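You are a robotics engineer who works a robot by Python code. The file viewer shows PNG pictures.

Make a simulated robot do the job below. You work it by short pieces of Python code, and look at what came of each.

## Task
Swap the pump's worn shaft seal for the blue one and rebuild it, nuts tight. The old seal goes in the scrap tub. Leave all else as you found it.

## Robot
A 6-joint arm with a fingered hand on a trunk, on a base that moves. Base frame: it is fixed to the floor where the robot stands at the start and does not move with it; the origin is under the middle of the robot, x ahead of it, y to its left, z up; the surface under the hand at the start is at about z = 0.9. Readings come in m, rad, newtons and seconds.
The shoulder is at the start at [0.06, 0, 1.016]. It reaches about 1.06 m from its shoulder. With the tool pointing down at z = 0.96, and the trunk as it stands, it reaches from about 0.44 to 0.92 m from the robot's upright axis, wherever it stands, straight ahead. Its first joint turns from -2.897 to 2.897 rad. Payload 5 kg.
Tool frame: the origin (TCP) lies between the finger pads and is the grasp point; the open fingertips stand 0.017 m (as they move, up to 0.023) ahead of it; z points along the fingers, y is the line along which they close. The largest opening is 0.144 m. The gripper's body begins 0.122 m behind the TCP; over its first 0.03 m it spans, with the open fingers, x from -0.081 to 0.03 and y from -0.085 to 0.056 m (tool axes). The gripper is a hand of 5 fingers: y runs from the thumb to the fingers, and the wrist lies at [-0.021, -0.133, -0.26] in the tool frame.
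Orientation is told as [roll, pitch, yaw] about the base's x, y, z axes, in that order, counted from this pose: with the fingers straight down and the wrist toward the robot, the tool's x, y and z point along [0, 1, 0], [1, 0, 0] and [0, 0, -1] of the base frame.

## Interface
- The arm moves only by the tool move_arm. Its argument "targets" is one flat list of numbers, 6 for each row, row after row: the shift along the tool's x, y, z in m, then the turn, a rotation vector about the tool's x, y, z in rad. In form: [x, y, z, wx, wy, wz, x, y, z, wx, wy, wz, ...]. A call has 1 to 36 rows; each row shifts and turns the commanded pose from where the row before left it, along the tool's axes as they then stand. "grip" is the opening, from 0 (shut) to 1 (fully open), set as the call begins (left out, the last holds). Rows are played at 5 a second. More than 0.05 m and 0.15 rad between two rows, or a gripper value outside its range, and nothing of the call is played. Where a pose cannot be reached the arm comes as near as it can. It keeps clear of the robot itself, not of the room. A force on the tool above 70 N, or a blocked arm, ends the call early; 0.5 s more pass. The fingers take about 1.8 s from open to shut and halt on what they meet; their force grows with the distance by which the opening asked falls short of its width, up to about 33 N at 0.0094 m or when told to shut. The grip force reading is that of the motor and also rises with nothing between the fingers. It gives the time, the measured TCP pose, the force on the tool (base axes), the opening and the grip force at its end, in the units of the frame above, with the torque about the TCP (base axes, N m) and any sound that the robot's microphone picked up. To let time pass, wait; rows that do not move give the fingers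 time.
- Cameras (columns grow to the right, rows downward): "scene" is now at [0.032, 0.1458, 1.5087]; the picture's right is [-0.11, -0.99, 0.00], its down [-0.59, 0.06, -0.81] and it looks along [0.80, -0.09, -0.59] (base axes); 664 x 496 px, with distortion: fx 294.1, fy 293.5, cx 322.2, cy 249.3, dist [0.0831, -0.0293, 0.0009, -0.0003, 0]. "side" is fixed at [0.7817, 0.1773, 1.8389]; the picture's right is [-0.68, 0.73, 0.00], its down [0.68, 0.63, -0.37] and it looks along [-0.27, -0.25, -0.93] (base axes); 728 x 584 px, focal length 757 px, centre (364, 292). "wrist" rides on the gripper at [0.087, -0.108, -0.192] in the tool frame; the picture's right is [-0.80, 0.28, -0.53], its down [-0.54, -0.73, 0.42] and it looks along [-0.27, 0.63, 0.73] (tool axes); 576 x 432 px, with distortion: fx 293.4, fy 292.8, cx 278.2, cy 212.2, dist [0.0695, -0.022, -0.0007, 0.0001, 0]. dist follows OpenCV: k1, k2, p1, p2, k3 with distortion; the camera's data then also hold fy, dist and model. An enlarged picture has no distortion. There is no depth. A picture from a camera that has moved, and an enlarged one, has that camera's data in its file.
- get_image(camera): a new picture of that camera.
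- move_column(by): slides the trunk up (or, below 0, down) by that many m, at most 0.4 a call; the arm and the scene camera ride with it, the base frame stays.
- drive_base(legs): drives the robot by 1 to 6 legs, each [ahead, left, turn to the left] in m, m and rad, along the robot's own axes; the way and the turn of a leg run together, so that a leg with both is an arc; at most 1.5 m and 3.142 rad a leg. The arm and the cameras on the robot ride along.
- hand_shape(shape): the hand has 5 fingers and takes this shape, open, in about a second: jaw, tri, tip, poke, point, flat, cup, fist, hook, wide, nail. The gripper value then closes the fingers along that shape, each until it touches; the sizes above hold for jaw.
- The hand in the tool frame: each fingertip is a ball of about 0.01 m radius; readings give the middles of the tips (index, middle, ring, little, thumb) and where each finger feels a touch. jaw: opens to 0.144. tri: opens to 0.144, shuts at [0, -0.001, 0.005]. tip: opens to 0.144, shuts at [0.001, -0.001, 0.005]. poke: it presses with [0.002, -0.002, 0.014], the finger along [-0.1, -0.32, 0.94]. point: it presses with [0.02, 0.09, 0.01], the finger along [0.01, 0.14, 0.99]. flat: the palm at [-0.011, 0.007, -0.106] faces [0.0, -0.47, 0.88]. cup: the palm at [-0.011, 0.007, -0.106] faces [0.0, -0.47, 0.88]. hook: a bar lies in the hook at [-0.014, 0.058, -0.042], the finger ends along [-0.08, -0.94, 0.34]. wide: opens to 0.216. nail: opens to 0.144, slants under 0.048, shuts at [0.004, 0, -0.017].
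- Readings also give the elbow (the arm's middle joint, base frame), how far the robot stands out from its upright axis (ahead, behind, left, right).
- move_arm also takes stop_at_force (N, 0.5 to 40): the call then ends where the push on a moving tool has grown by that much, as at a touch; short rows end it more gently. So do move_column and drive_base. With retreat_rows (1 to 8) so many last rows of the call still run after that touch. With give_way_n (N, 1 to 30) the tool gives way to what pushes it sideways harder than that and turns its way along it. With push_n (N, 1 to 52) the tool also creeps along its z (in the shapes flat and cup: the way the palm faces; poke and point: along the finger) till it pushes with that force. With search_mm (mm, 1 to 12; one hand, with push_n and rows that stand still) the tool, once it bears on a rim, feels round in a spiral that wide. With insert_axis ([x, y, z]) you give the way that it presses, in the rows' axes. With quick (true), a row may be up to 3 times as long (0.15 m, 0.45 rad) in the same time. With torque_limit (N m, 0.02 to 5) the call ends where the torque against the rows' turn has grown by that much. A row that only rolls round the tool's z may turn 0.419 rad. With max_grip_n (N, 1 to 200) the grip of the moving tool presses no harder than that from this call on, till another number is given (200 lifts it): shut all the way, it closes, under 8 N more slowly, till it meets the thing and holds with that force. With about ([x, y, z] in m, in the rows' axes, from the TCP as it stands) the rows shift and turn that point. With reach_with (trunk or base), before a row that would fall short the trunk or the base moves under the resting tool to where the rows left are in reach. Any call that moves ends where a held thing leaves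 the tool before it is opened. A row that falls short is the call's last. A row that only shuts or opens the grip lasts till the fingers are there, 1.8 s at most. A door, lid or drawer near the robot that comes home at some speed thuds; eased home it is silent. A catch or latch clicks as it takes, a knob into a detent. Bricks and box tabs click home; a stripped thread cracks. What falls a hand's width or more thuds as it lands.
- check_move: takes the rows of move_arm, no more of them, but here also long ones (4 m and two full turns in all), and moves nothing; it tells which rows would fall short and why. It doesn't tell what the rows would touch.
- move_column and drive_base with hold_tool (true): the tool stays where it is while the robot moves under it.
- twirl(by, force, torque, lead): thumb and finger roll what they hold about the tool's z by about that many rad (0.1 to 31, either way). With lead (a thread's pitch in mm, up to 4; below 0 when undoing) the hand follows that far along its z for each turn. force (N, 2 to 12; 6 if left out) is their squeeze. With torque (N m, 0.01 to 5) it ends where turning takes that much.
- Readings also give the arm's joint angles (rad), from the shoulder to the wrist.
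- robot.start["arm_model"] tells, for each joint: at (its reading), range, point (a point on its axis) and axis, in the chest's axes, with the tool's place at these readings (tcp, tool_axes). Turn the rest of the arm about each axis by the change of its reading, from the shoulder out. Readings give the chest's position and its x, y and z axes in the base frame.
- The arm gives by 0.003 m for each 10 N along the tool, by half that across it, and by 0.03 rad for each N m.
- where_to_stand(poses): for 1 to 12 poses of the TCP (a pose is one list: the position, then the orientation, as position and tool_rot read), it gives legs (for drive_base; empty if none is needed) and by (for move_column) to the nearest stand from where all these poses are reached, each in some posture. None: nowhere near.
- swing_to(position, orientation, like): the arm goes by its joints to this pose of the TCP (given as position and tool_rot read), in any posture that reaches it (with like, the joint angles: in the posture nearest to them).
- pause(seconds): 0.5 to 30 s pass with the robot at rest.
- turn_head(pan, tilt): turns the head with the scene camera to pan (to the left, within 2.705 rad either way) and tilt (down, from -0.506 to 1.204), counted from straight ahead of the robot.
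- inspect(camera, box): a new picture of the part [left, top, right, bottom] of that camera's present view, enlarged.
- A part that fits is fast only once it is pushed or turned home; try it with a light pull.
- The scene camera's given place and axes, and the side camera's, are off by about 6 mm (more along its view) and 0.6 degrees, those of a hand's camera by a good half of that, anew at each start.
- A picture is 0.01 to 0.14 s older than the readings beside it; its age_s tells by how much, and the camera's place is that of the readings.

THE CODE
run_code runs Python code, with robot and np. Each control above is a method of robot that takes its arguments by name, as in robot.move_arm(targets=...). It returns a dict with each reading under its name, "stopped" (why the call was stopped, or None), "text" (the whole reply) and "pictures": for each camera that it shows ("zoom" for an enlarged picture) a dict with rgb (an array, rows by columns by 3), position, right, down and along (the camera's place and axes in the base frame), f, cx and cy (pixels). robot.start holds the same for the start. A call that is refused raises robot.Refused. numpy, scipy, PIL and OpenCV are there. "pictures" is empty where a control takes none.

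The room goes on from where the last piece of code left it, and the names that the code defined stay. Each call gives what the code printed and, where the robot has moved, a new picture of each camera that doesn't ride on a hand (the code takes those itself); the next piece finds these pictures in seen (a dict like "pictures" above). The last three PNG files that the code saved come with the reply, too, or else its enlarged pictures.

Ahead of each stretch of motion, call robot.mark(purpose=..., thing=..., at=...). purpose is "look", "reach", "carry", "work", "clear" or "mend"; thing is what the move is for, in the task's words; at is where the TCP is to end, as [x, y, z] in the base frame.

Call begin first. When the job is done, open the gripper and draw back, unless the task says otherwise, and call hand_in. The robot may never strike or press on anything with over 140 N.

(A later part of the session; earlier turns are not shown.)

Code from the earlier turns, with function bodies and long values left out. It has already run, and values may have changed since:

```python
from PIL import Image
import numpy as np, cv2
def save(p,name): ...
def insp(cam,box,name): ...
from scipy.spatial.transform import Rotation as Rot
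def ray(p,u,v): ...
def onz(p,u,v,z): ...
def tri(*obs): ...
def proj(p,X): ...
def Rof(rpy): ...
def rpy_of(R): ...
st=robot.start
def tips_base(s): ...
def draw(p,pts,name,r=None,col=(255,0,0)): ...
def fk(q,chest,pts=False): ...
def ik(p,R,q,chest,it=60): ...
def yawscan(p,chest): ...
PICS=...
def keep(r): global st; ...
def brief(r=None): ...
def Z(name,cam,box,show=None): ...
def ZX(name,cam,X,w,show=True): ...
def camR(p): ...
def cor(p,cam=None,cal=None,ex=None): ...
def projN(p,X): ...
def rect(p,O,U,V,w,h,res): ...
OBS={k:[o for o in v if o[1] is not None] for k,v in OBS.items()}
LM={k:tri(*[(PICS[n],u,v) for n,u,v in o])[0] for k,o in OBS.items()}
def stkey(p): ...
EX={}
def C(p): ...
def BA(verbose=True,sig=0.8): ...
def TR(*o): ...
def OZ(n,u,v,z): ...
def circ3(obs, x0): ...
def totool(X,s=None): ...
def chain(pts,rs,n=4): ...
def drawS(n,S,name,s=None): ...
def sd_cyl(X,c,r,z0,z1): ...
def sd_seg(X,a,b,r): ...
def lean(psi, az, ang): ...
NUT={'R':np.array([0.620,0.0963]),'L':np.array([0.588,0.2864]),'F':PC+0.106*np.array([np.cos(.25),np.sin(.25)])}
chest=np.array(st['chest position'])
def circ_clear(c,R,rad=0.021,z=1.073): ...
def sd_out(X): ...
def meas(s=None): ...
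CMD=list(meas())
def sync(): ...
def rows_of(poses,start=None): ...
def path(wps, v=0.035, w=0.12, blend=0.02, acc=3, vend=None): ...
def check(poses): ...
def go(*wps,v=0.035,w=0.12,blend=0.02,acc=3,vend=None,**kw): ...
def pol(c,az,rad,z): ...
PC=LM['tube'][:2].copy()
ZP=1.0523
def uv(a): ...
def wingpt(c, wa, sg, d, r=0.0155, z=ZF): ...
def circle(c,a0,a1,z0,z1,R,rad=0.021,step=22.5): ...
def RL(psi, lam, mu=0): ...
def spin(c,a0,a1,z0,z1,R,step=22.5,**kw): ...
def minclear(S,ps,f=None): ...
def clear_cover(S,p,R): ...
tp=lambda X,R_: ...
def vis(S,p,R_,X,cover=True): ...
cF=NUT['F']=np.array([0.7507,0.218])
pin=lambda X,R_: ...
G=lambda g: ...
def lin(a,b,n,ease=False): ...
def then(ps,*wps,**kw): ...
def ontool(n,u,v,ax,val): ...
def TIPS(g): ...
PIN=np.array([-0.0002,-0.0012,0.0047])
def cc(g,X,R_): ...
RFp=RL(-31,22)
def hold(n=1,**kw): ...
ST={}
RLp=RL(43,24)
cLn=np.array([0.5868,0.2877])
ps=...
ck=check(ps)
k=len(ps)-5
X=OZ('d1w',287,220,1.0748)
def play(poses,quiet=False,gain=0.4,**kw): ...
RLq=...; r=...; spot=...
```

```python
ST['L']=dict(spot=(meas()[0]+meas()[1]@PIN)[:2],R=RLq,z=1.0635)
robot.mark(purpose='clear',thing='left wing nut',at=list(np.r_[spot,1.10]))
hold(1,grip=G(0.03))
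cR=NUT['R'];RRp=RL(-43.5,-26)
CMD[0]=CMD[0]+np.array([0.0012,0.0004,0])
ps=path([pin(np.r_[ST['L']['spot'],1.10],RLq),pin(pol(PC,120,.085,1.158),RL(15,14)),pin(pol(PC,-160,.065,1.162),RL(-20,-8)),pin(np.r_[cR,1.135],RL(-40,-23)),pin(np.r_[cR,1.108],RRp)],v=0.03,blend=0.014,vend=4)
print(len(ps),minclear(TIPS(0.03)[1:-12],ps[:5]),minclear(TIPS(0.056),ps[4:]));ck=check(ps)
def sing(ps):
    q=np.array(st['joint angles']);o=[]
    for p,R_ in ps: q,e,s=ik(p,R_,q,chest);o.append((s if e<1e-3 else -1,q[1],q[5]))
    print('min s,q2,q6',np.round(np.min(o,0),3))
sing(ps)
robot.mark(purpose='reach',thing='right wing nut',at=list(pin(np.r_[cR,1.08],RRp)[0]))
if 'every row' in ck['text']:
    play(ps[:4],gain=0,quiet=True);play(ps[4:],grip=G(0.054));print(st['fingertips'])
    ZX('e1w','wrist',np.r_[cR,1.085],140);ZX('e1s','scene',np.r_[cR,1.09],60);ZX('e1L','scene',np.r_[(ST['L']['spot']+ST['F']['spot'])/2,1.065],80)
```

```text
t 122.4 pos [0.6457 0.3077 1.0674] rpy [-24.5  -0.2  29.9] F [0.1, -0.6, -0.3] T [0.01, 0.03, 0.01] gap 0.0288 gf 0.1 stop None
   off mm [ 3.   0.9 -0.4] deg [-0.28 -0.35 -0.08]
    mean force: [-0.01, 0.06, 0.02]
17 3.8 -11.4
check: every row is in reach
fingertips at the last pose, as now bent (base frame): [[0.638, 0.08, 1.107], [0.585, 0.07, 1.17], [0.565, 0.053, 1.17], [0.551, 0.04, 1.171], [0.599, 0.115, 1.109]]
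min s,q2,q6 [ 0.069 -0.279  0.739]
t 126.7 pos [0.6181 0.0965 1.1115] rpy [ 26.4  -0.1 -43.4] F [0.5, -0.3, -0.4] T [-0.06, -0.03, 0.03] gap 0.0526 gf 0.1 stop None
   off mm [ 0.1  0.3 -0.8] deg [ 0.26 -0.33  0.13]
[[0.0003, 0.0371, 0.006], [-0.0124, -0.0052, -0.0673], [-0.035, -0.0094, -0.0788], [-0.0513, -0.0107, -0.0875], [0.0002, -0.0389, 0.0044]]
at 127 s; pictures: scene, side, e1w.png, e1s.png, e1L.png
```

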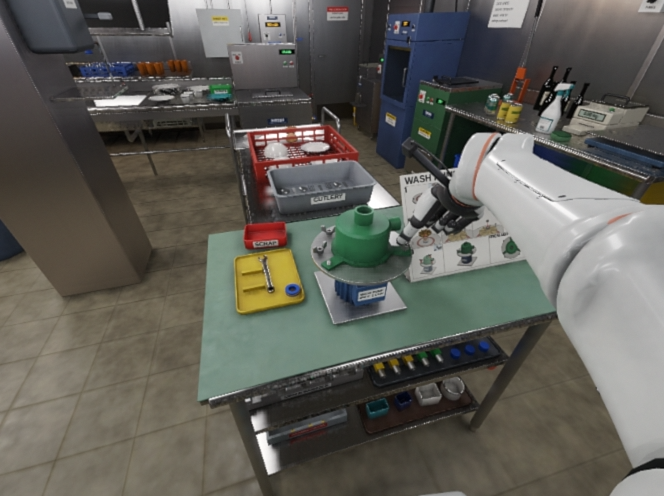

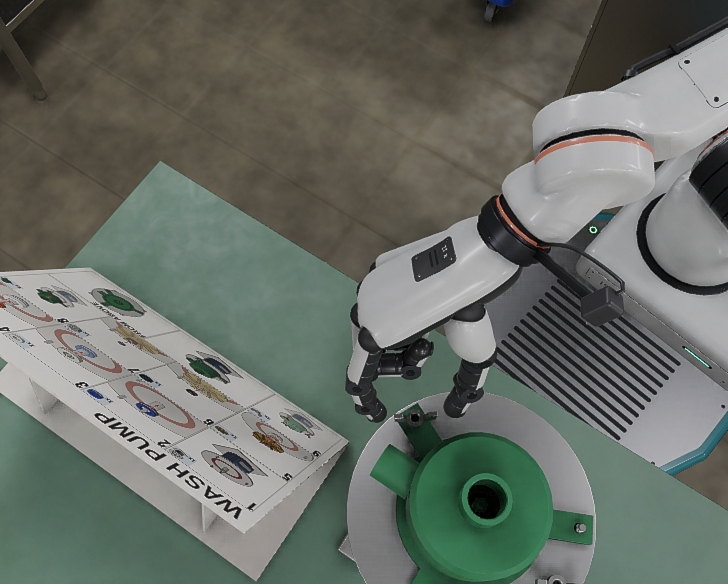

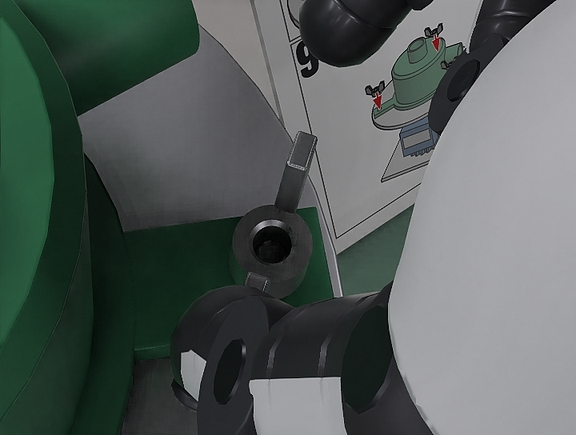

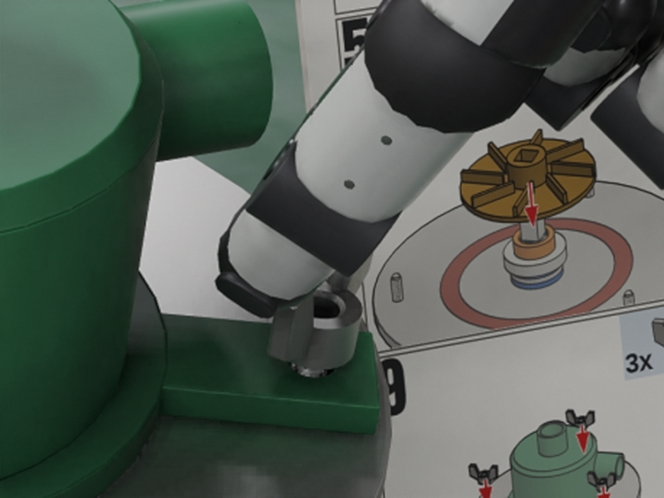

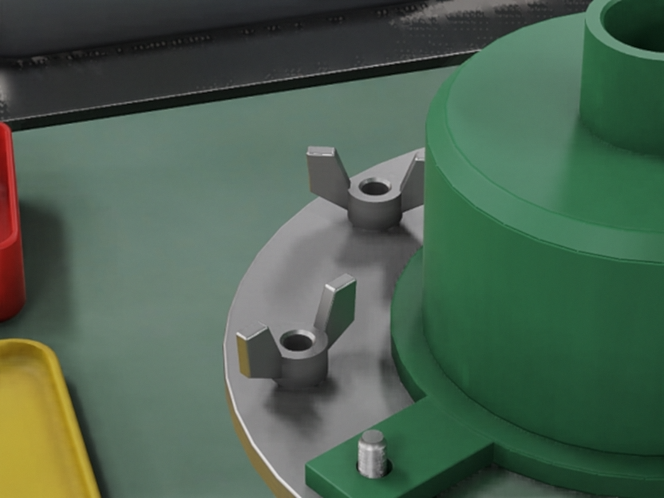

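```python
Z('e1d','side',[340,380,620,584],True)
a=PICS['c3d']['rgb'].astype(float);b=PICS['e1d']['rgb'].astype(float)
Image.fromarray(np.clip(np.abs(a-b)*3,0,255).astype(np.uint8)).save('d.png')
h=OZ('e1w',271,241,1.0748);a=OZ('e1w',302,149,1.0878);print(h,a,np.degrees(np.arctan2(*(a-h)[1::-1])),np.linalg.norm((a-h)[:2]))
print('L',OZ('e1L',299,343,1.0633),'F',OZ('e1L',375,188,1.0633),ST['L']['spot'],ST['F']['spot'])
print([ (round(1000*clear_cover(TIPS(0.04),*x).min())) for x in ps])
```

```text
[0.6191 0.1009 1.0748] [0.6312 0.0889 1.0878] -44.82297143094367 0.01704454470464218
L [0.6399 0.3031 1.0633] F [0.7191 0.2713 1.0633] [0.6456 0.3053] [0.7234 0.27  ]
[4, 17, 16, 19, 21, 20, 13, -2, -7, -1, 13, 16, 16, 18, 20, 18, 18]
at 127 s; pictures: e1d.png, d.png
```

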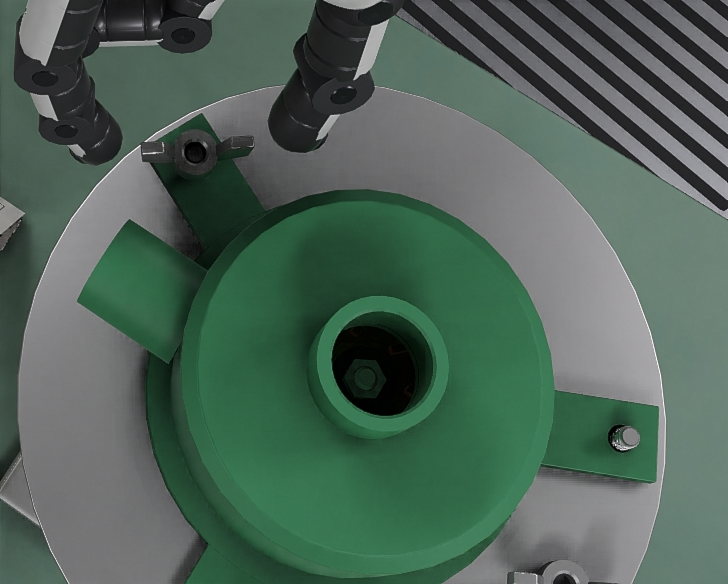

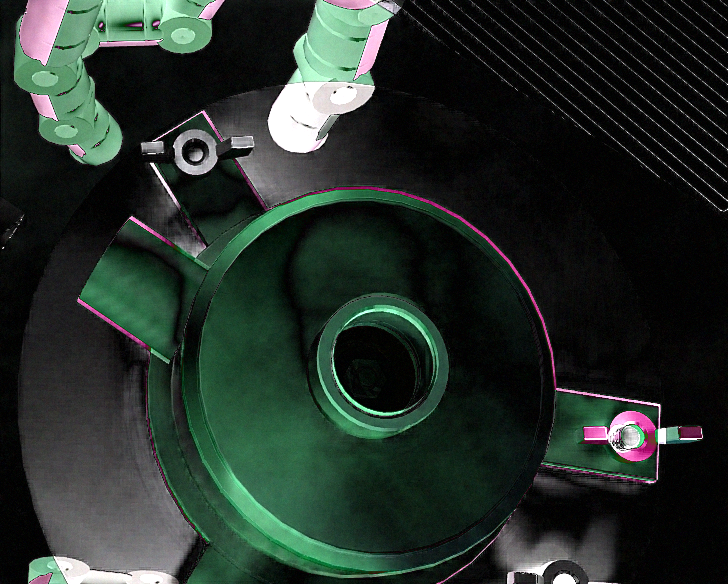

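```python
OBS['studF']=[('c1w',273,221),('c7w',224,223),('c8w',525,53)]
OBS['studL']+=[('d3w',225,226),('e1L',372,437),('e1d',630,436)]
OBS['studR']+=[('a3w',286,222),('a3d',364,313)]
OBS['hubRup']=[('e1w',271,241),('a6d',366,308),('a6s',331,249),('e1s',332,306),('a6w',281,217)]
OBS['hubLup']=[('d1w',287,220),('b3d',362,293),('b3s',337,245)]
OBS['hubFup']=[('c4w',287,220),('c5w',238,231)]
OBS['hubLpl']=[('e1L',299,343),('e1d',566,583)]
OBS['lugRc']+=[('a3w',261,391),('a4w',266,391),('a5w',261,391),('a6w',238,399),('a3d',390,187),('a3s',411,402)]
OBS['baseNL']+=[('b1f',180,400)]
OBS['baseFL']=[('b1f',357,345),('b1w',181,128),('b2w',165,9),('d1w',81,29),('d2w',91,33),('d3w',91,28),('sc1b',339,75),('sc2a',147,285),('c1f',49,312),('sc1a',388,372)]
OBS['ring']=[('b1f',313,220),('tray0z',333,388),('sc1a',205,298)]
OBS['seal']=[('b1f',309,278),('tray0z',519,388),('sc1a',261,347),('sc1b',186,47),('sc2a',66,346),('tray0',403,343)]
for k in ['studF','hubFup']: LM[k]=np.r_[cF,1.07]
BA()
for k,v in EX.items(): print(k[:4],np.round(v*1000,1))
print('tips',proj(C('e1d'),tips_base(st)[0]),proj(C('e1d'),tips_base(st)[4]))
draw(C('e1d'),tips_base(st),'a.png',0.01)
```

```text
scene [-0.0029  0.0052  0.0066  0.0093 -0.0068  0.0078] sd [0.0013 0.0014 0.0009 0.0019 0.0017 0.0015]
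side [-0.0003 -0.0061  0.0017  0.0041  0.0006 -0.0044] sd [0.0023 0.0025 0.0014 0.003  0.0029 0.0022]
wrist [ 0.0001 -0.0032 -0.0092  0.0007  0.0026 -0.003 ] sd [0.0006 0.0009 0.0008 0.0021 0.0019 0.0016]
studR [0.6189 0.0983 1.0704] sd [0.0007 0.0004 0.0005] res [0.7, 1.1, 2.1, 0.3, 1.2, 0.4, 0.3, 0.9, 1.1, 1.2, 1.5, 0.2, 0.5]
studL [0.5867 0.2881 1.0704] sd [0.0008 0.0004 0.0006] res [0.5, 0.6, 0.2, 0.4, 0.4, 0.6, 1.9, 0.5]
tube [0.6464 0.2005 1.1614] sd [0.0008 0.0005 0.0007] res [0.5, 0.6, 0.8, 0.6]
cardTL [0.8114 0.0669 1.1655] sd [0.0009 0.0006 0.0008] res [0.4, 0.1, 0.1, 0.3]
cardBL [0.662  0.0423 0.9058] sd [0.0009 0.0005 0.001 ] res [0.5, 0.4, 1.9, 1.0, 1.5, 0.9, 1.1]
cardBR [ 0.7304 -0.371   0.9071] sd [0.0015 0.0013 0.0016] res [0.3, 0.7, 1.3, 0.7, 1.8, 0.2]
tabNR [ 0.5553 -0.4331  0.8998] sd [0.0014 0.0015 0.0018] res [0.3, 0.3]
baseNL [0.536  0.282  0.9074] sd [0.0015 0.0006 0.0018] res [0.4, 3.6, 1.5, 0.4]
baseNR [0.5665 0.0867 0.9105] sd [0.0009 0.0005 0.0009] res [0.7, 0.1, 0.3, 0.3]
wRb [0.6158 0.1154 1.083 ] sd [0.0007 0.0004 0.0005] res [0.5, 0.3, 2.9, 0.1, 0.6, 0.5]
lugRc [0.6019 0.0887 1.0591] sd [0.0006 0.0003 0.0005] res [1.5, 2.2, 4.5, 1.2, 2.2, 0.3, 0.1, 0.1, 2.5, 0.7, 0.0]
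studF [0.7515 0.2188 1.0716] sd [0.0005 0.0013 0.0013] res [0.1, 0.0, 0.1]
hubRup [0.6191 0.0981 1.0746] sd [0.0007 0.0004 0.0006] res [0.4, 2.3, 0.1, 7.7, 1.1]
hubLup [0.5872 0.2883 1.0753] sd [0.0008 0.0005 0.0006] res [0.2, 0.0, 0.1]
hubFup [0.7512 0.2088 1.0646] sd [0.0007 0.0052 0.0057] res [0.1, 0.2]
hubLpl [0.6426 0.3036 1.062 ] sd [0.0009 0.0006 0.0008] res [0.3, 0.3]
baseFL [0.7289 0.3141 0.9101] sd [0.0009 0.0005 0.0009] res [1.1, 0.2, 0.5, 0.3, 0.4, 1.5, 0.4, 0.3, 0.1, 0.3]
ring [0.6717 0.4416 0.9125] sd [0.0046 0.0019 0.0041] res [0.6, 0.3, 0.8]
seal [0.6574 0.3803 0.9191] sd [0.0022 0.0008 0.002 ] res [0.2, 0.6, 0.7, 2.6, 0.3, 0.4]
rms 1.1609668327967575
('scene', np.float64(-0.024), np.float64(0.2112), np.float64(1.4711)) [ 0.1 -0.1 -0.1  1.4  0.5 -0.1]
('scene', np.float64(0.032), np.float64(0.1458), np.float64(1.5087)) [-0.  -0.1  0.   0.4  0.1 -0.2]
('scene', np.float64(0.066), np.float64(0.3475), np.float64(1.5062)) [-0.   0.1 -0.2 -0.2  0.1  0.1]
('wrist', np.float64(0.3732), np.float64(-0.1142), np.float64(1.363)) [-0.  -0.2 -0.2  0.5  0.   0.6]
('wrist', np.float64(0.4088), np.float64(0.0873), np.float64(1.3641)) [-0.1  0.7  0.2 -0.8 -0.4 -0.1]
('scene', np.float64(0.0663), np.float64(0.3475), np.float64(1.5062)) [ 0.1  0.  -0.  -0.1  0.7 -0.1]
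('wrist', np.float64(0.4322), np.float64(0.1111), np.float64(1.2326)) [ 0.1 -0.   0.1  0.1  0.2 -0. ]
('scene', np.float64(0.0661), np.float64(0.3478), np.float64(1.5062)) [-0.  -0.   0.4 -0.1 -0.6  0.3]
('scene', np.float64(0.0663), np.float64(0.3473), np.float64(1.5062)) [ 0.   0.  -0.  -0.   0.1  0. ]
('scene', np.float64(0.0663), np.float64(0.3474), np.float64(1.5062)) [-0.1  0.1  0.  -0.6 -0.3  0.1]
('scene', np.float64(0.0677), np.float64(0.3485), np.float64(1.5061)) [-0.2  0.1  0.  -0.2 -0.8  0. ]
('wrist', np.float64(0.3828), np.float64(0.3115), np.float64(1.2288)) [-0.4 -0.3 -0.1  1.2 -1.4  0.1]
('wrist', np.float64(0.3968), np.float64(0.3321), np.float64(1.214)) [-0.1  0.1 -0.1  0.1 -0.3  0.1]
('wrist', np.float64(0.3987), np.float64(0.3322), np.float64(1.2319)) [ 0.2 -0.2  0.2 -0.5  2.3 -0.2]
('wrist', np.float64(0.3988), np.float64(0.3308), np.float64(1.2163)) [-0.3 -0.3 -0.   0.9 -0.9  0.2]
('wrist', np.float64(0.4002), np.float64(0.3392), np.float64(1.2326)) [ 0.3  0.3 -0.  -0.9  1.1 -0.2]
('wrist', np.float64(0.4215), np.float64(0.0883), np.float64(1.2128)) [ 0.3  1.2 -0.2 -0.7  0.3 -0.4]
('wrist', np.float64(0.4256), np.float64(0.0898), np.float64(1.2077)) [-0.2  0.1 -0.1 -0.2 -0.3  0.1]
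('wrist', np.float64(0.4257), np.float64(0.0886), np.float64(1.2093)) [-0.1 -0.  -0.   0.  -0.1  0. ]
('wrist', np.float64(0.427), np.float64(0.0883), np.float64(1.2059)) [-0.2 -0.2  0.   0.3 -0.2  0.2]
('wrist', np.float64(0.5342), np.float64(0.1659), np.float64(1.3246)) [ 1.6 -0.   0.   0.1  0.9 -0.2]
('wrist', np.float64(0.7126), np.float64(0.457), np.float64(1.2161)) [-0.1 -0.1  0.   0.1 -0.1  0. ]
('wrist', np.float64(0.7311), np.float64(0.4003), np.float64(1.2579)) [-0.1 -0.2  0.   0.3 -0.2  0.1]
('wrist', np.float64(0.739), np.float64(0.4057), np.float64(1.2423)) [ 0.  -0.   0.   0.1  0.1 -0. ]
('wrist', np.float64(0.7444), np.float64(0.4076), np.float64(1.3057)) [ 0.1  0.2 -0.  -0.3  0.2 -0.1]
('wrist', np.float64(0.7624), np.float64(0.38), np.float64(1.2898)) [ 0.   0.1 -0.  -0.2  0.1 -0. ]
tips [101.6298 142.4719] [302.5847 127.7105]
at 127 s; pictures: a.png
```

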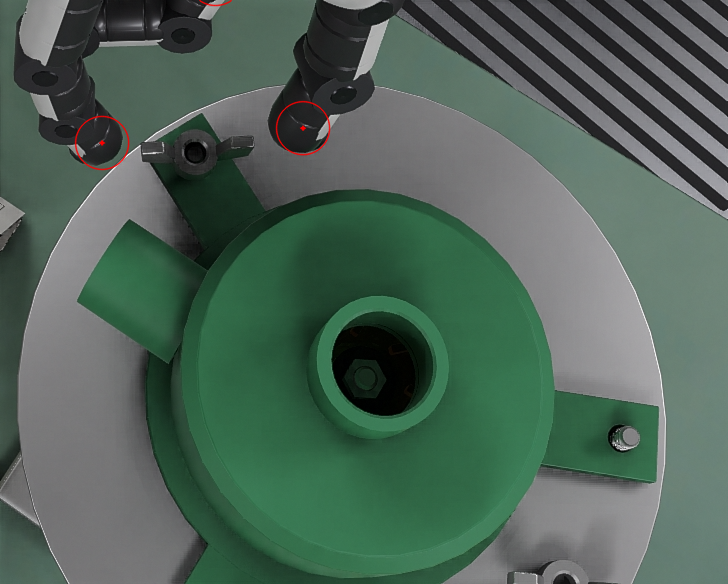

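```python
PC=LM['tube'][:2].copy()
import inspect as _i
play.__defaults__=(False,0.15)
def fix(seen_at,true_at,w=(1,1,0)):
    # the wrist camera puts a thing at seen_at (by the pose reading); it is at true_at
    p,R_=meas();e=(np.array(seen_at)-np.array(true_at))*np.array(w)
    new=p-e;new=np.where(np.array(w)>0,new,CMD[0]);print('fix mm',np.round(1000*(new-CMD[0]),1));CMD[0]=new
cRn=LM['hubRup'][:2]
fix(OZ('e1w',271,241,1.0748),np.r_[cRn,1.0748])
RRp=RL(-44.3,-26)
go(pin(np.r_[cRn,1.0815],RRp),v=0.012,gain=0)
hold(1,grip=0,max_grip_n=8);print(st['fingertips'])
ZX('e2w','wrist',np.r_[cR,1.08],110);Z('e2d','side',[355,370,475,466],True)
```

```text
fix mm [0.1 0.1 0. ]
t 128.0 pos [0.6194 0.095  1.0885] rpy [ 26.3  -0.1 -44.3] F [-0.5, -0.8, 0.4] T [-0.03, -0.02, 0.0] gap 0.0526 gf 0.1 stop None
   off mm [ 0.7 -0.9  2.7] deg [ 0.17 -0.25  0.01]
t 129.5 pos [0.6192 0.0951 1.0883] rpy [ 26.2  -0.2 -44.3] F [0.1, 1.0, 0.9] T [-0.01, 0.0, -0.01] gap 0.0379 gf 7.9 stop None
   off mm [ 0.5 -0.8  2.5] deg [ 0.05 -0.29  0.01]
    mean force: [-0.25, 0.32, -0.1] | touch: [[0.0008, 0.0207, 0.0055], -, -, -, [0.0003, -0.0237, 0.0039]]
[[0.0003, 0.0274, 0.0064], [-0.0115, -0.0055, -0.0763], [-0.0342, -0.0102, -0.0861], [-0.051, -0.01, -0.0947], [0.0003, -0.0323, 0.0041]]
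at 130 s; pictures: scene, side, e2w.png, e2d.png
```

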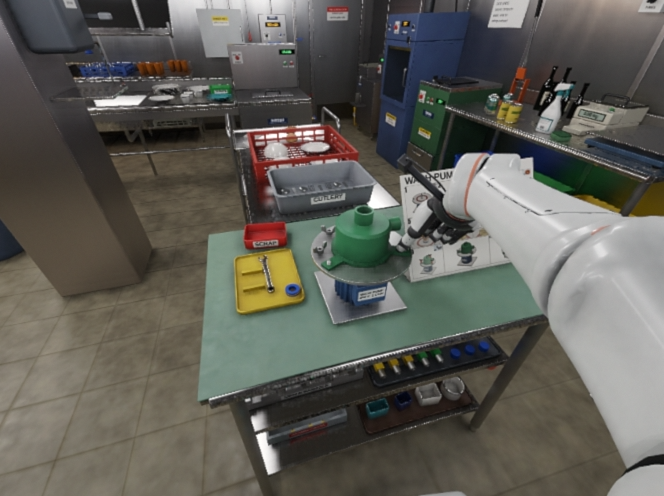

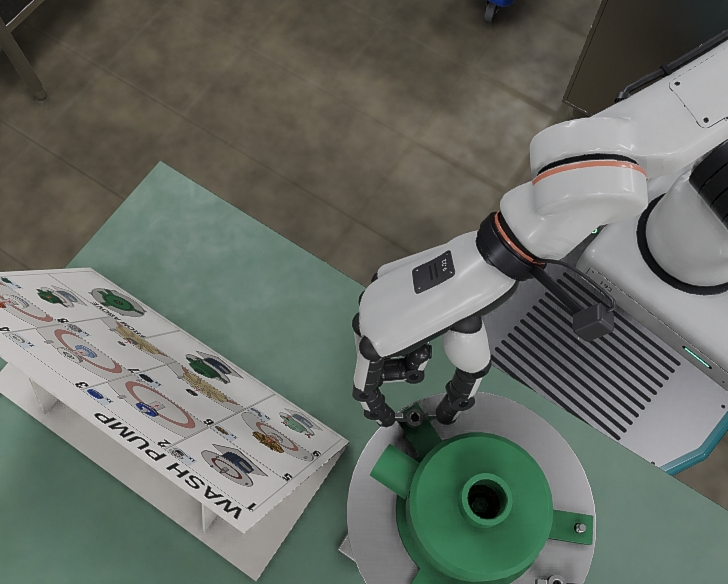

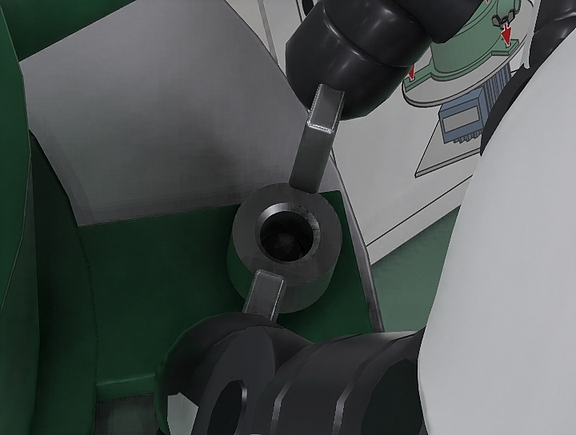

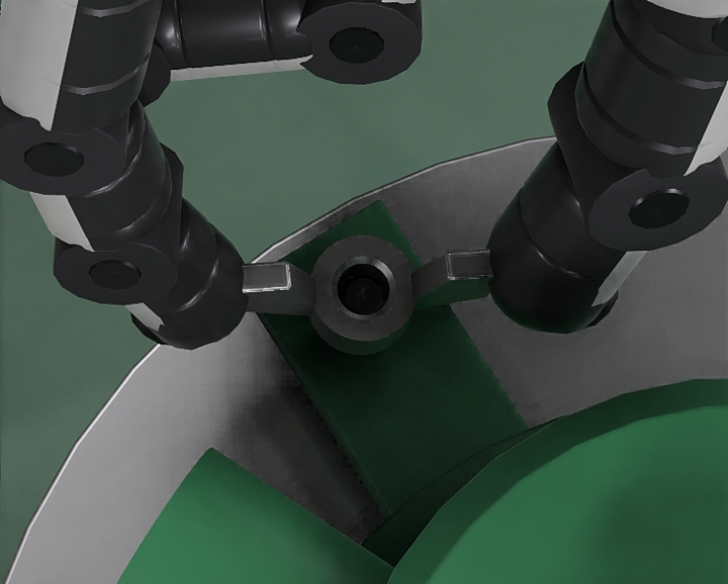

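```python
spot=pol(PC,-140,.103,1.0)[:2];RRq=RL(-48,-24)
robot.mark(purpose='carry',thing='right wing nut',at=list(np.r_[spot,1.075]))
r=go(pin(np.r_[cRn,1.0815+0.014],RRp),v=0.005,acc=1,stop_at_force=5)
ps=path([pin(pol(PC,-122,.106,1.096),RL(-46,-25)),pin(np.r_[spot,1.09],RRq),pin(np.r_[spot,1.0745],RRq)],v=0.018,blend=0.008)
cl=minclear(TIPS(0.04),ps);ck=check(ps);print(cl)
if not r['stopped'] and st['finger_gap']>0.03 and cl>3 and 'every row' in ck['text']:
    play(ps)
    r=go(pin(np.r_[spot,1.066],RRq),v=0.002,acc=1,stop_at_force=2.5)
    print(tips_base(st)[[0,4]])
    ZX('e3w','wrist',np.r_[spot,1.062],110);ZX('e3s','scene',np.r_[spot,1.062],50)
```

```text
t 130.6 pos [0.6192 0.0966 1.1007] rpy [ 26.2  -0.1 -44.3] F [-0.5, 0.3, -0.9] T [-0.04, 0.01, 0.02] gap 0.0376 gf 8.4 stop None
   off mm [0.5 0.7 0.9] deg [ 0.09 -0.17 -0.05]
    touch: [[0.0002, 0.02, 0.005], -, -, -, [0.001, -0.0241, 0.0043]]
check: every row is in reach
fingertips at the last pose, as now bent (base frame): [[0.586, 0.113, 1.074], [0.53, 0.104, 1.15], [0.51, 0.09, 1.15], [0.495, 0.077, 1.149], [0.546, 0.156, 1.076]]
5.4
t 132.3 pos [0.566  0.1302 1.0783] rpy [ 24.3  -0.2 -48.2] F [0.4, -0.8, -0.5] T [0.0, -0.03, 0.04] gap 0.0376 gf 7.9 stop None
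   off mm [-1.  -2.  -0.6] deg [ 0.07 -0.33 -0.24]
    touch: [[0.0, 0.0197, 0.0056], -, -, -, [0.0002, -0.0236, 0.0043]]
t 133.8 pos [0.5669 0.1311 1.0744] rpy [ 24.3  -0.2 -48.2] F [0.2, -0.9, -0.6] T [0.0, 0.0, 0.0] gap 0.0375 gf 7.8 stop stopped in row 4: the force on the tool changed by as much as was asked; the commanded pose now lies on the row's line, as far along as the tool got
   off mm [-0.1 -1.1  4. ] deg [ 0.07 -0.33 -0.24]
    touch: [[0.0003, 0.02, 0.0046], -, -, -, [0.0004, -0.0222, 0.0047]]
[[0.5873 0.1126 1.0688]
 [0.5469 0.1565 1.0707]]
at 134 s; pictures: scene, side, e3w.png, e3s.png
```

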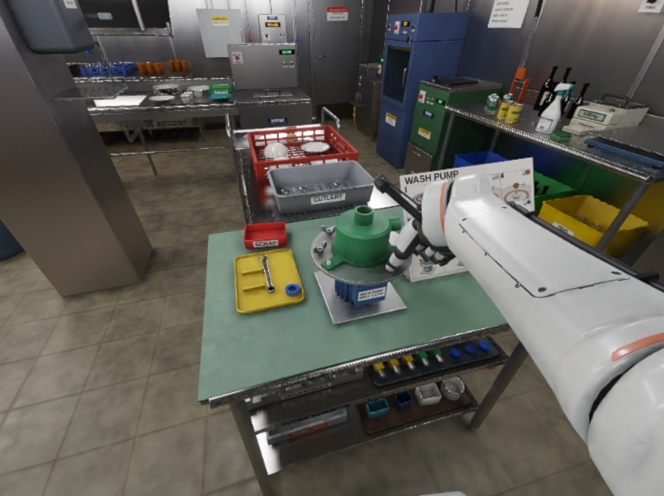

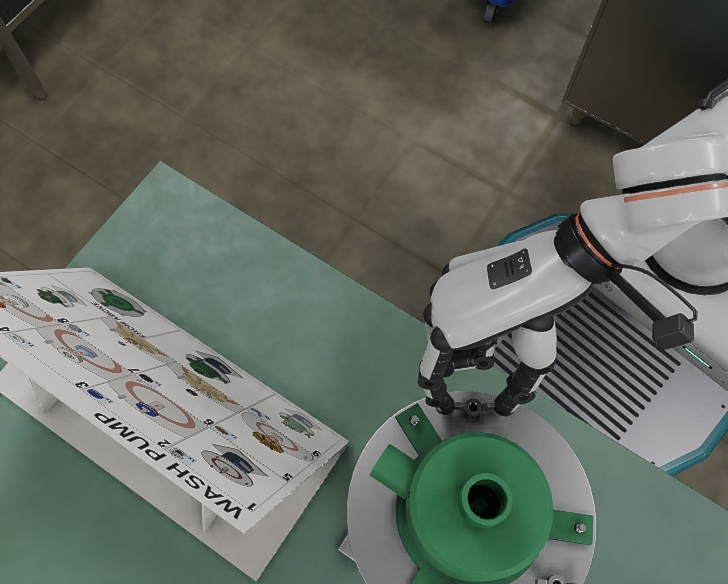

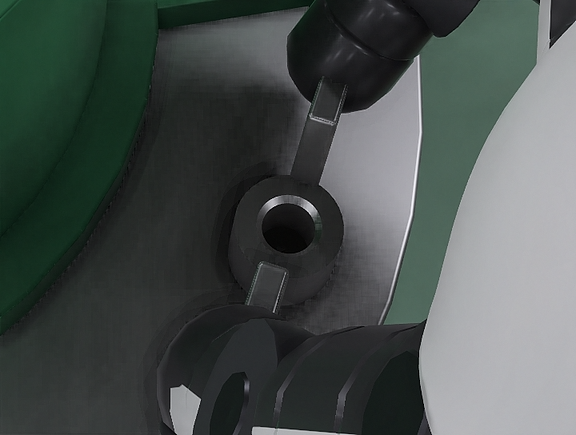

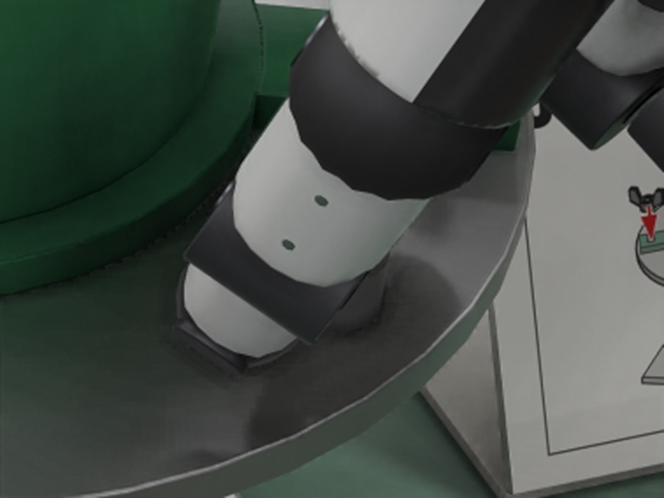

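```python
ST['R']=dict(spot=spot.copy(),R=RRq,z=1.070)
ZT=0.9
NN=uv(9.4);TT=uv(99.4)
nt=lambda X:(round(float(X@NN),3),round(float(X@TT),3))
xy=lambda n,t,z:n*NN+t*TT+[0,0,z]
Z('tb','scene',[190,215,350,410],True)
g=seen['scene'];g['cam']='scene';g=cor(g)
for n,(u,v) in dict(tabNL=(197,400),tabFL=(209,234),tabNR=(603,301),trayNL=(236,316),trayNR=(305,303),trayFR=(294,250),trayFL=(234,256)).items():
    X=onz(g,u,v,ZT);print(n,X,nt(X))
print('PC',nt(np.r_[PC,0]),'baseNL',nt(LM['baseNL']),'baseNR',nt(LM['baseNR']),'card',nt(LM['cardBL']),nt(LM['cardBR']),'seal',nt(LM['seal']),'ring',nt(LM['ring']),'tabNR',nt(LM['tabNR']))
for z in (1.126,1.128,1.13,1.132): print(z,np.linalg.norm(OZ('w1a',313,178,z)[:2]-PC),np.linalg.norm(OZ('sc2a',328,119,z)[:2]-PC))
```

```text
tabNL [0.3887 0.5736 0.9   ] (0.477, 0.502)
tabFL [0.9884 0.6736 0.9   ] (1.085, 0.503)
tabNR [ 0.5506 -0.4234  0.9   ] (0.474, -0.508)
trayNL [0.594  0.5275 0.9   ] (0.672, 0.423)
trayNR [0.6181 0.3488 0.9   ] (0.667, 0.243)
trayFR [0.8589 0.3732 0.9   ] (0.908, 0.228)
trayFL [0.8485 0.5678 0.9   ] (0.93, 0.422)
PC (0.67, 0.092) baseNL (0.575, 0.191) baseNR (0.573, -0.007) card (0.66, -0.066) (0.66, -0.485) seal (0.711, 0.268) ring (0.735, 0.326) tabNR (0.477, -0.518)
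1.126 0.016177548702688373 0.01727349641045298
1.128 0.01804669059313366 0.020364209736586307
1.13 0.019948583676700535 0.023462173558506955
1.132 0.02187468697042131 0.026564851362720084
at 134 s; pictures: tb.png
```

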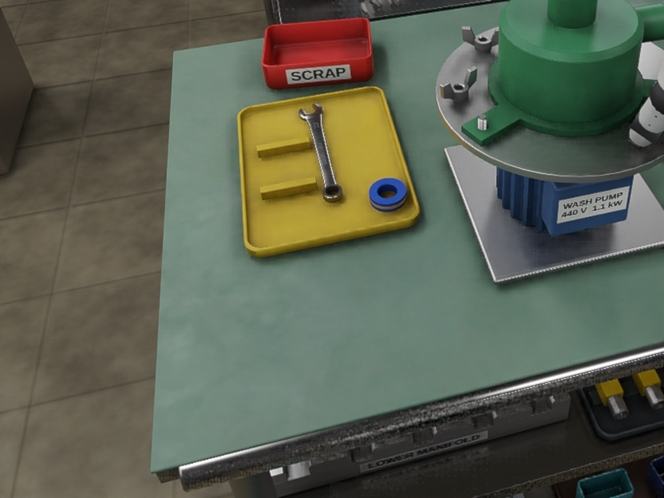

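```python
for z in (1.10,1.105,1.11,1.115,1.12): print(z,OZ('side0z',365,378,z)[:2]-PC)
def clear_cover(S,p,R):
    X=p+S[:,:3]@R.T
    d=np.minimum.reduce([sd_cyl(X,PC,.066,ZP,1.13),sd_cyl(X,PC,.022,ZP,1.162),sd_out(X),sd_cyl(X,PC,.125,1.0,1.0585)])
    return d-S[:,3]
RC=RL(-15,0)
ps=path([pin(np.r_[spot,1.105],RRq),pin(pol(PC,-140,.085,1.17),RL(-35,-14)),(np.r_[PC,1.195],RC)],v=0.03,blend=0.014)
cl=minclear(TIPS(0.052),ps);print(cl);ck=check(ps);sing(ps)
if cl>3 and 'every row' in ck['text']:
    robot.mark(purpose='clear',thing='right wing nut',at=list(np.r_[spot,1.11]))
    hold(1,grip=G(0.052))
    robot.mark(purpose='reach',thing='pump cover',at=list(np.r_[PC,1.151]))
    play(ps);keep(robot.hand_shape(shape='tri'));print(st['fingertips'])
    Z('f1w','wrist',[60,140,420,410],True);Z('f1s','scene',[300,150,430,300],True)
```

```text
1.1 [-0.0024  0.0005]
1.105 [-0.0015  0.0003]
1.11 [-0.0006  0.0001]
1.115 [ 0.0003 -0.0001]
1.12 [ 0.0012 -0.0003]
5.5
check: every row is in reach
fingertips at the last pose, as now bent (base frame): [[0.672, 0.193, 1.188], [0.639, 0.19, 1.277], [0.631, 0.168, 1.287], [0.626, 0.151, 1.294], [0.615, 0.208, 1.19]]
min s,q2,q6 [ 0.063 -0.442  0.742]
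t 135.3 pos [0.5669 0.1311 1.0743] rpy [ 24.3  -0.2 -48.2] F [0.2, 0.9, 0.4] T [0.03, -0.01, -0.01] gap 0.0512 gf 0.0 stop None
   off mm [-0.  -1.  -0.2] deg [ 0.06 -0.28 -0.21]
    mean force: [-0.39, -0.09, -0.15]
t 137.8 pos [0.6463 0.1983 1.1947] rpy [ -0.2   0.  -15. ] F [0.9, 0.0, -0.7] T [-0.02, -0.01, 0.0] gap 0.0512 gf 0.1 stop None
   off mm [-0.1 -2.2 -0.3] deg [-0.17  0.04 -0.01]
[[0.0121, 0.0805, 0.0048], [-0.0154, 0.0728, 0.0065], [-0.035, -0.0108, -0.0779], [-0.0511, -0.0116, -0.0881], [0.0005, -0.0822, 0.0026]]
at 139 s; pictures: scene, side, f1w.png, f1s.png
```

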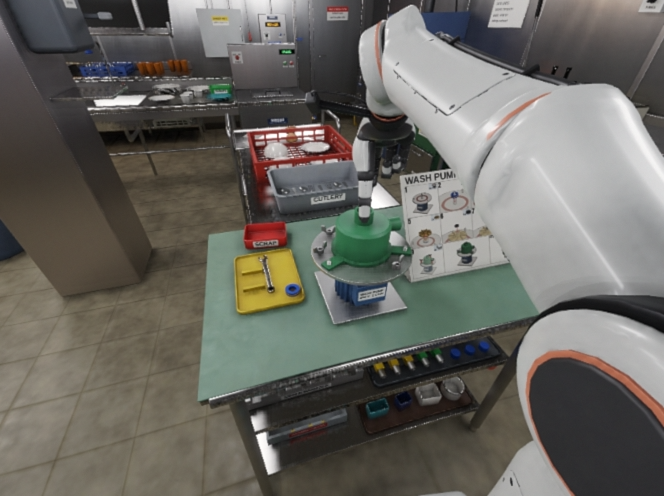

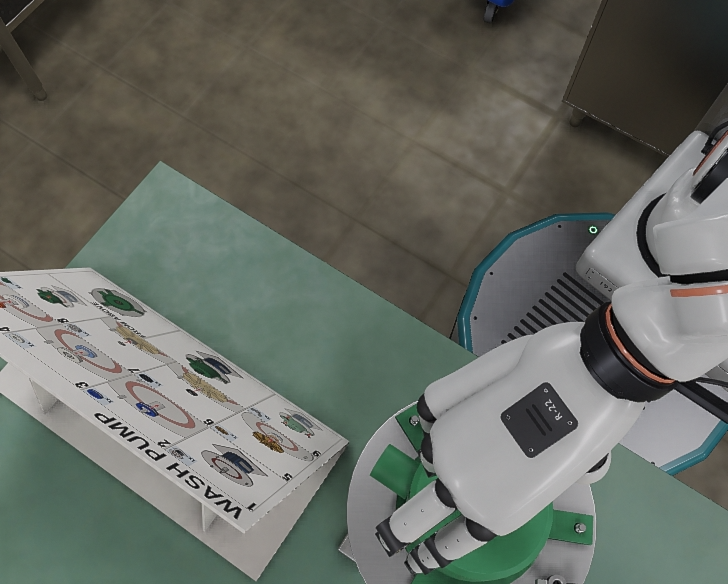

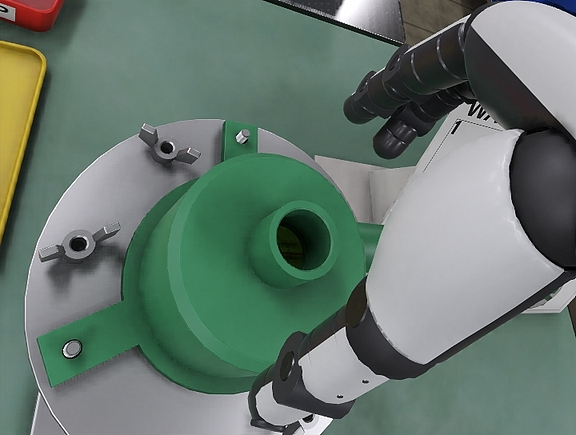

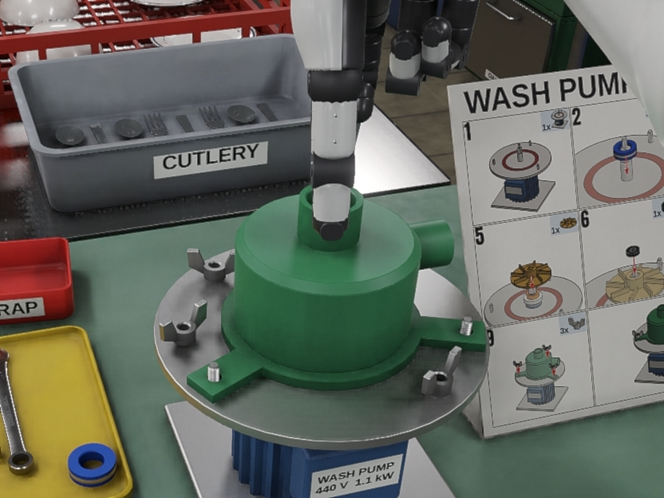

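```python
OBS['studL']+=[('f1w',71,348)];OBS['studF']+=[('f1w',243,137)];OBS['tube2']=[('f1w',304,241),('e1d',382,361)]
OBS['hubLpl']+=[('f1w',79,243),('f1s',184,327)];OBS['hubFpl']=[('f1w',167,148),('e1L',375,188),('f1s',214,265)]
OBS['studR']+=[('f1s',467,320)];OBS['studL']+=[('f1s',214,366)]
RAW=lambda n,u,v,z:onz(cor(PICS[n]),u,v,z)
print(RAW('f1w',71,348,1.0704)-LM['studL'],RAW('f1w',243,137,1.0704)-LM['studF'],RAW('f1w',304,241,1.1614))
e=(RAW('f1w',71,348,1.0704)-LM['studL']+RAW('f1w',243,137,1.0704)-np.r_[0.751,0.2182,1.0704])/2
tube=(RAW('f1w',304,241,1.1614)-e)[:2];print(tube,OZ('e1d',382,361,1.1614))
fix(e,np.zeros(3))
GC=np.array([-0.0012,0.0005,0.0045])
ps=path([(np.r_[tube,1.1455]-RC@GC,RC)],v=0.012)
play(ps,grip=G(0.062),gain=0);print(st['fingertips'])
hold(1,grip=0,max_grip_n=25);print(st['fingertips'])
Z('f2w','wrist',[60,140,420,410],True)
```

```text
[0.     0.0009 0.    ] [-0.0052  0.0008 -0.0012] [0.6452 0.2008 1.1614]
[0.6476 0.1996] [0.6469 0.1992 1.1614]
fix mm [ 2.2 -3.1  0. ]
t 142.7 pos [0.6446 0.2052 1.1488] rpy [ -0.1  -0.1 -15. ] F [0.0, -1.0, 0.1] T [0.03, -0.01, 0.05] gap 0.0643 gf 0.1 stop None
   off mm [-2.8  4.3 -1.2] deg [-0.09 -0.1  -0.01]
[[0.012, 0.041, 0.0059], [-0.0123, 0.0421, 0.0056], [-0.0358, -0.0098, -0.0792], [-0.0511, -0.0116, -0.0881], [-0.0004, -0.0426, 0.004]]
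t 144.8 pos [0.6444 0.2049 1.148 ] rpy [ -0.1  -0.2 -14.9] F [-0.2, 1.8, -0.2] T [-0.03, -0.02, 0.13] gap 0.0352 gf 24.9 stop None
   off mm [-3.  4. -2.] deg [-0.16 -0.14  0.1 ]
    mean force: [0.09, 0.34, 0.04] | touch: [[0.0072, 0.0212, 0.0053], [-0.013, 0.0243, 0.005], -, -, [0.0007, -0.0166, 0.0041]]
[[0.0121, 0.0257, 0.0046], [-0.0131, 0.0307, 0.0055], [-0.035, -0.0105, -0.0855], [-0.0494, -0.0104, -0.0939], [-0.0004, -0.025, 0.004]]
at 145 s; pictures: scene, side, f2w.png
```

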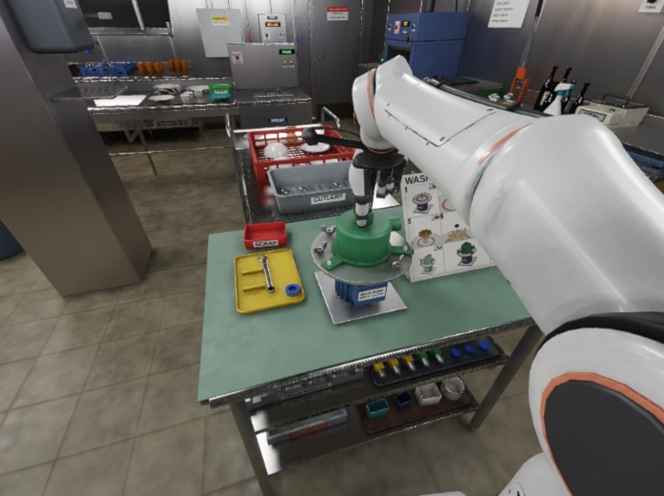

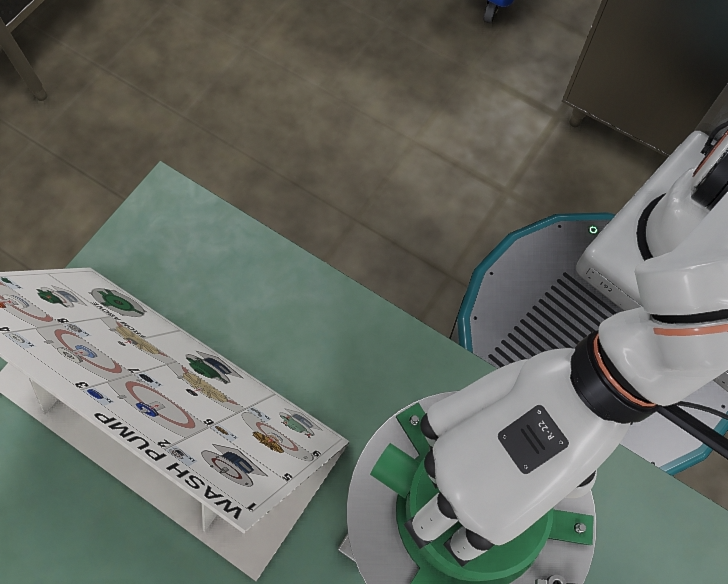

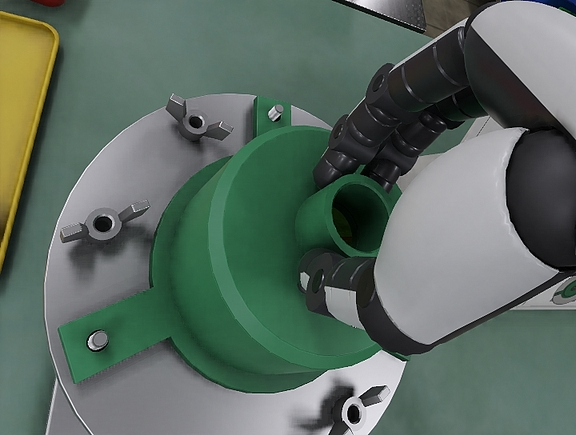

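```python
OBS['studF']=[o for o in OBS['studF'] if o[0]!='f1w']
CMD[0]=np.array([0.6446,0.2053,1.149])
dest=xy(0.57,0.37,0.998)
robot.mark(purpose='carry',thing='pump cover',at=list(dest))
P1=CMD[0].copy()
r=go((P1+[0,0,0.022],RC),v=0.005,acc=2,stop_at_force=15)
Z('f3s','scene',[300,170,430,290],True);Z('f3w','wrist',[60,140,420,410],True)
```

```text
t 146.4 pos [0.646  0.2049 1.1703] rpy [ -0.1  -0.1 -15. ] F [0.4, -0.9, -4.0] T [0.01, 0.02, 0.01] gap 0.0342 gf 24.3 stop None
   off mm [ 1.4 -0.4 -0.7] deg [-0.14 -0.08  0.05]
    touch: [[0.0074, 0.0203, 0.0049], [-0.013, 0.0247, 0.0052], -, -, [0.0017, -0.0162, 0.0041]]
at 146 s; pictures: scene, side, f3s.png, f3w.png
```

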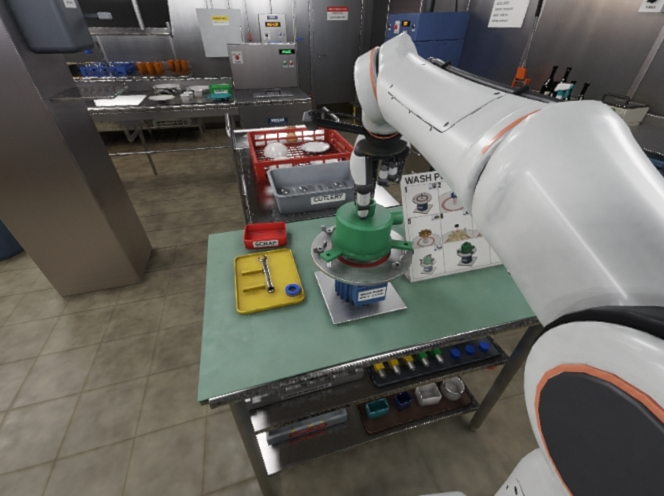

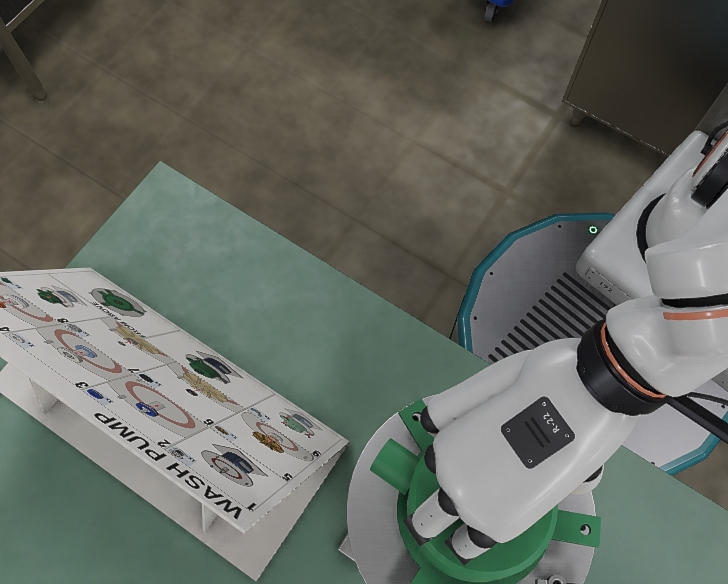

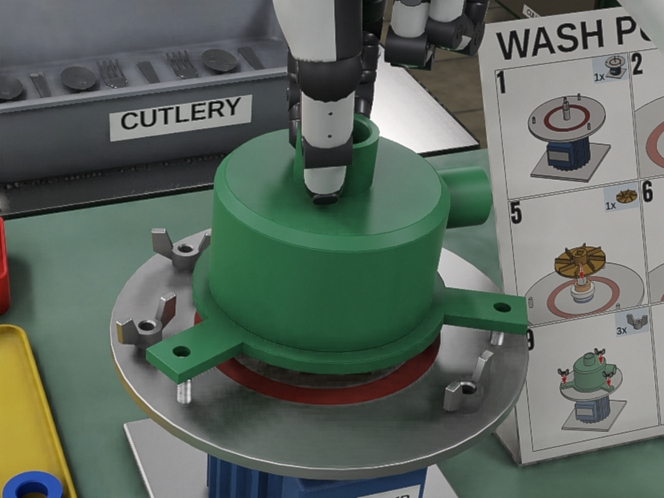

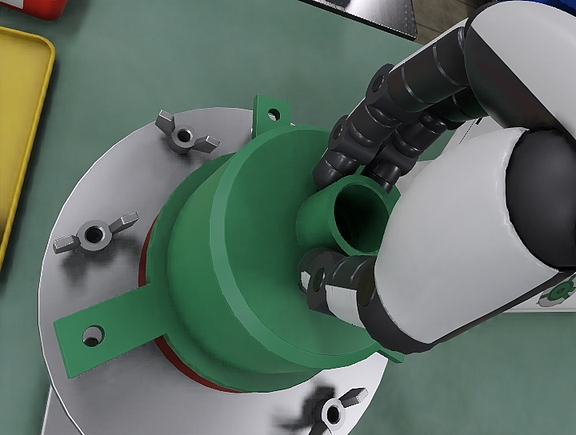

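```python
RC2=RL(40,0)
d0=dest.copy();d0[:2]-=(RC2@np.array([-0.0055,0.0038,0]))[:2]
wps=[(P1+[0,0,0.092],RC),(np.r_[0.45*P1[:2]+0.55*d0[:2]+[0.012,0.012],1.235],RL(18,0)),(np.r_[d0[:2],1.17],RC2),(np.r_[d0[:2],1.008],RC2)]
ps=path(wps,v=0.028,w=0.1,blend=0.02,vend=5);print(len(ps));ck=check(ps);sing(ps)
# cover's underside against the shaft, plate and nuts
ang=np.radians(np.arange(0,360,15));CV=np.r_[np.c_[0.076*np.cos(ang),0.076*np.sin(ang),0*ang],[r_*uv(a) for a in (9.6,124.3,-105.1) for r_ in (0.1,0.122)]]+np.r_[0.6469,0.1992,ZP]
CVt=(CV-P1)@RC
for p,R_ in ps:
    X=p+CVt@R_.T;print(round(1000*min(sd_cyl(X,PC,.05,1.0,1.105).min(),sd_cyl(X,PC,.012,1.0,1.116).min())),round(1000*sd_cyl(X,PC,.126,1.03,1.077).min()),end=' | ')
```

```text
23
check: every row is in reach
fingertips at the last pose, as now bent (base frame): [[0.508, 0.485, 1.003], [0.529, 0.469, 1.003], [0.514, 0.427, 1.101], [0.525, 0.414, 1.108], [0.477, 0.444, 1.004]]
min s,q2,q6 [ 0.07  -0.285  0.71 ]
25 6 | 25 24 | 34 51 | 41 66 | 38 66 | 26 65 | 26 64 | 31 63 | 31 62 | 29 57 | 31 46 | 50 34 | 74 21 | 100 25 | 121 45 | 127 51 | 127 52 | 127 63 | 132 82 | 139 100 | 146 114 | 152 124 | 155 129 |
at 146 s; pictures: scene, side
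```

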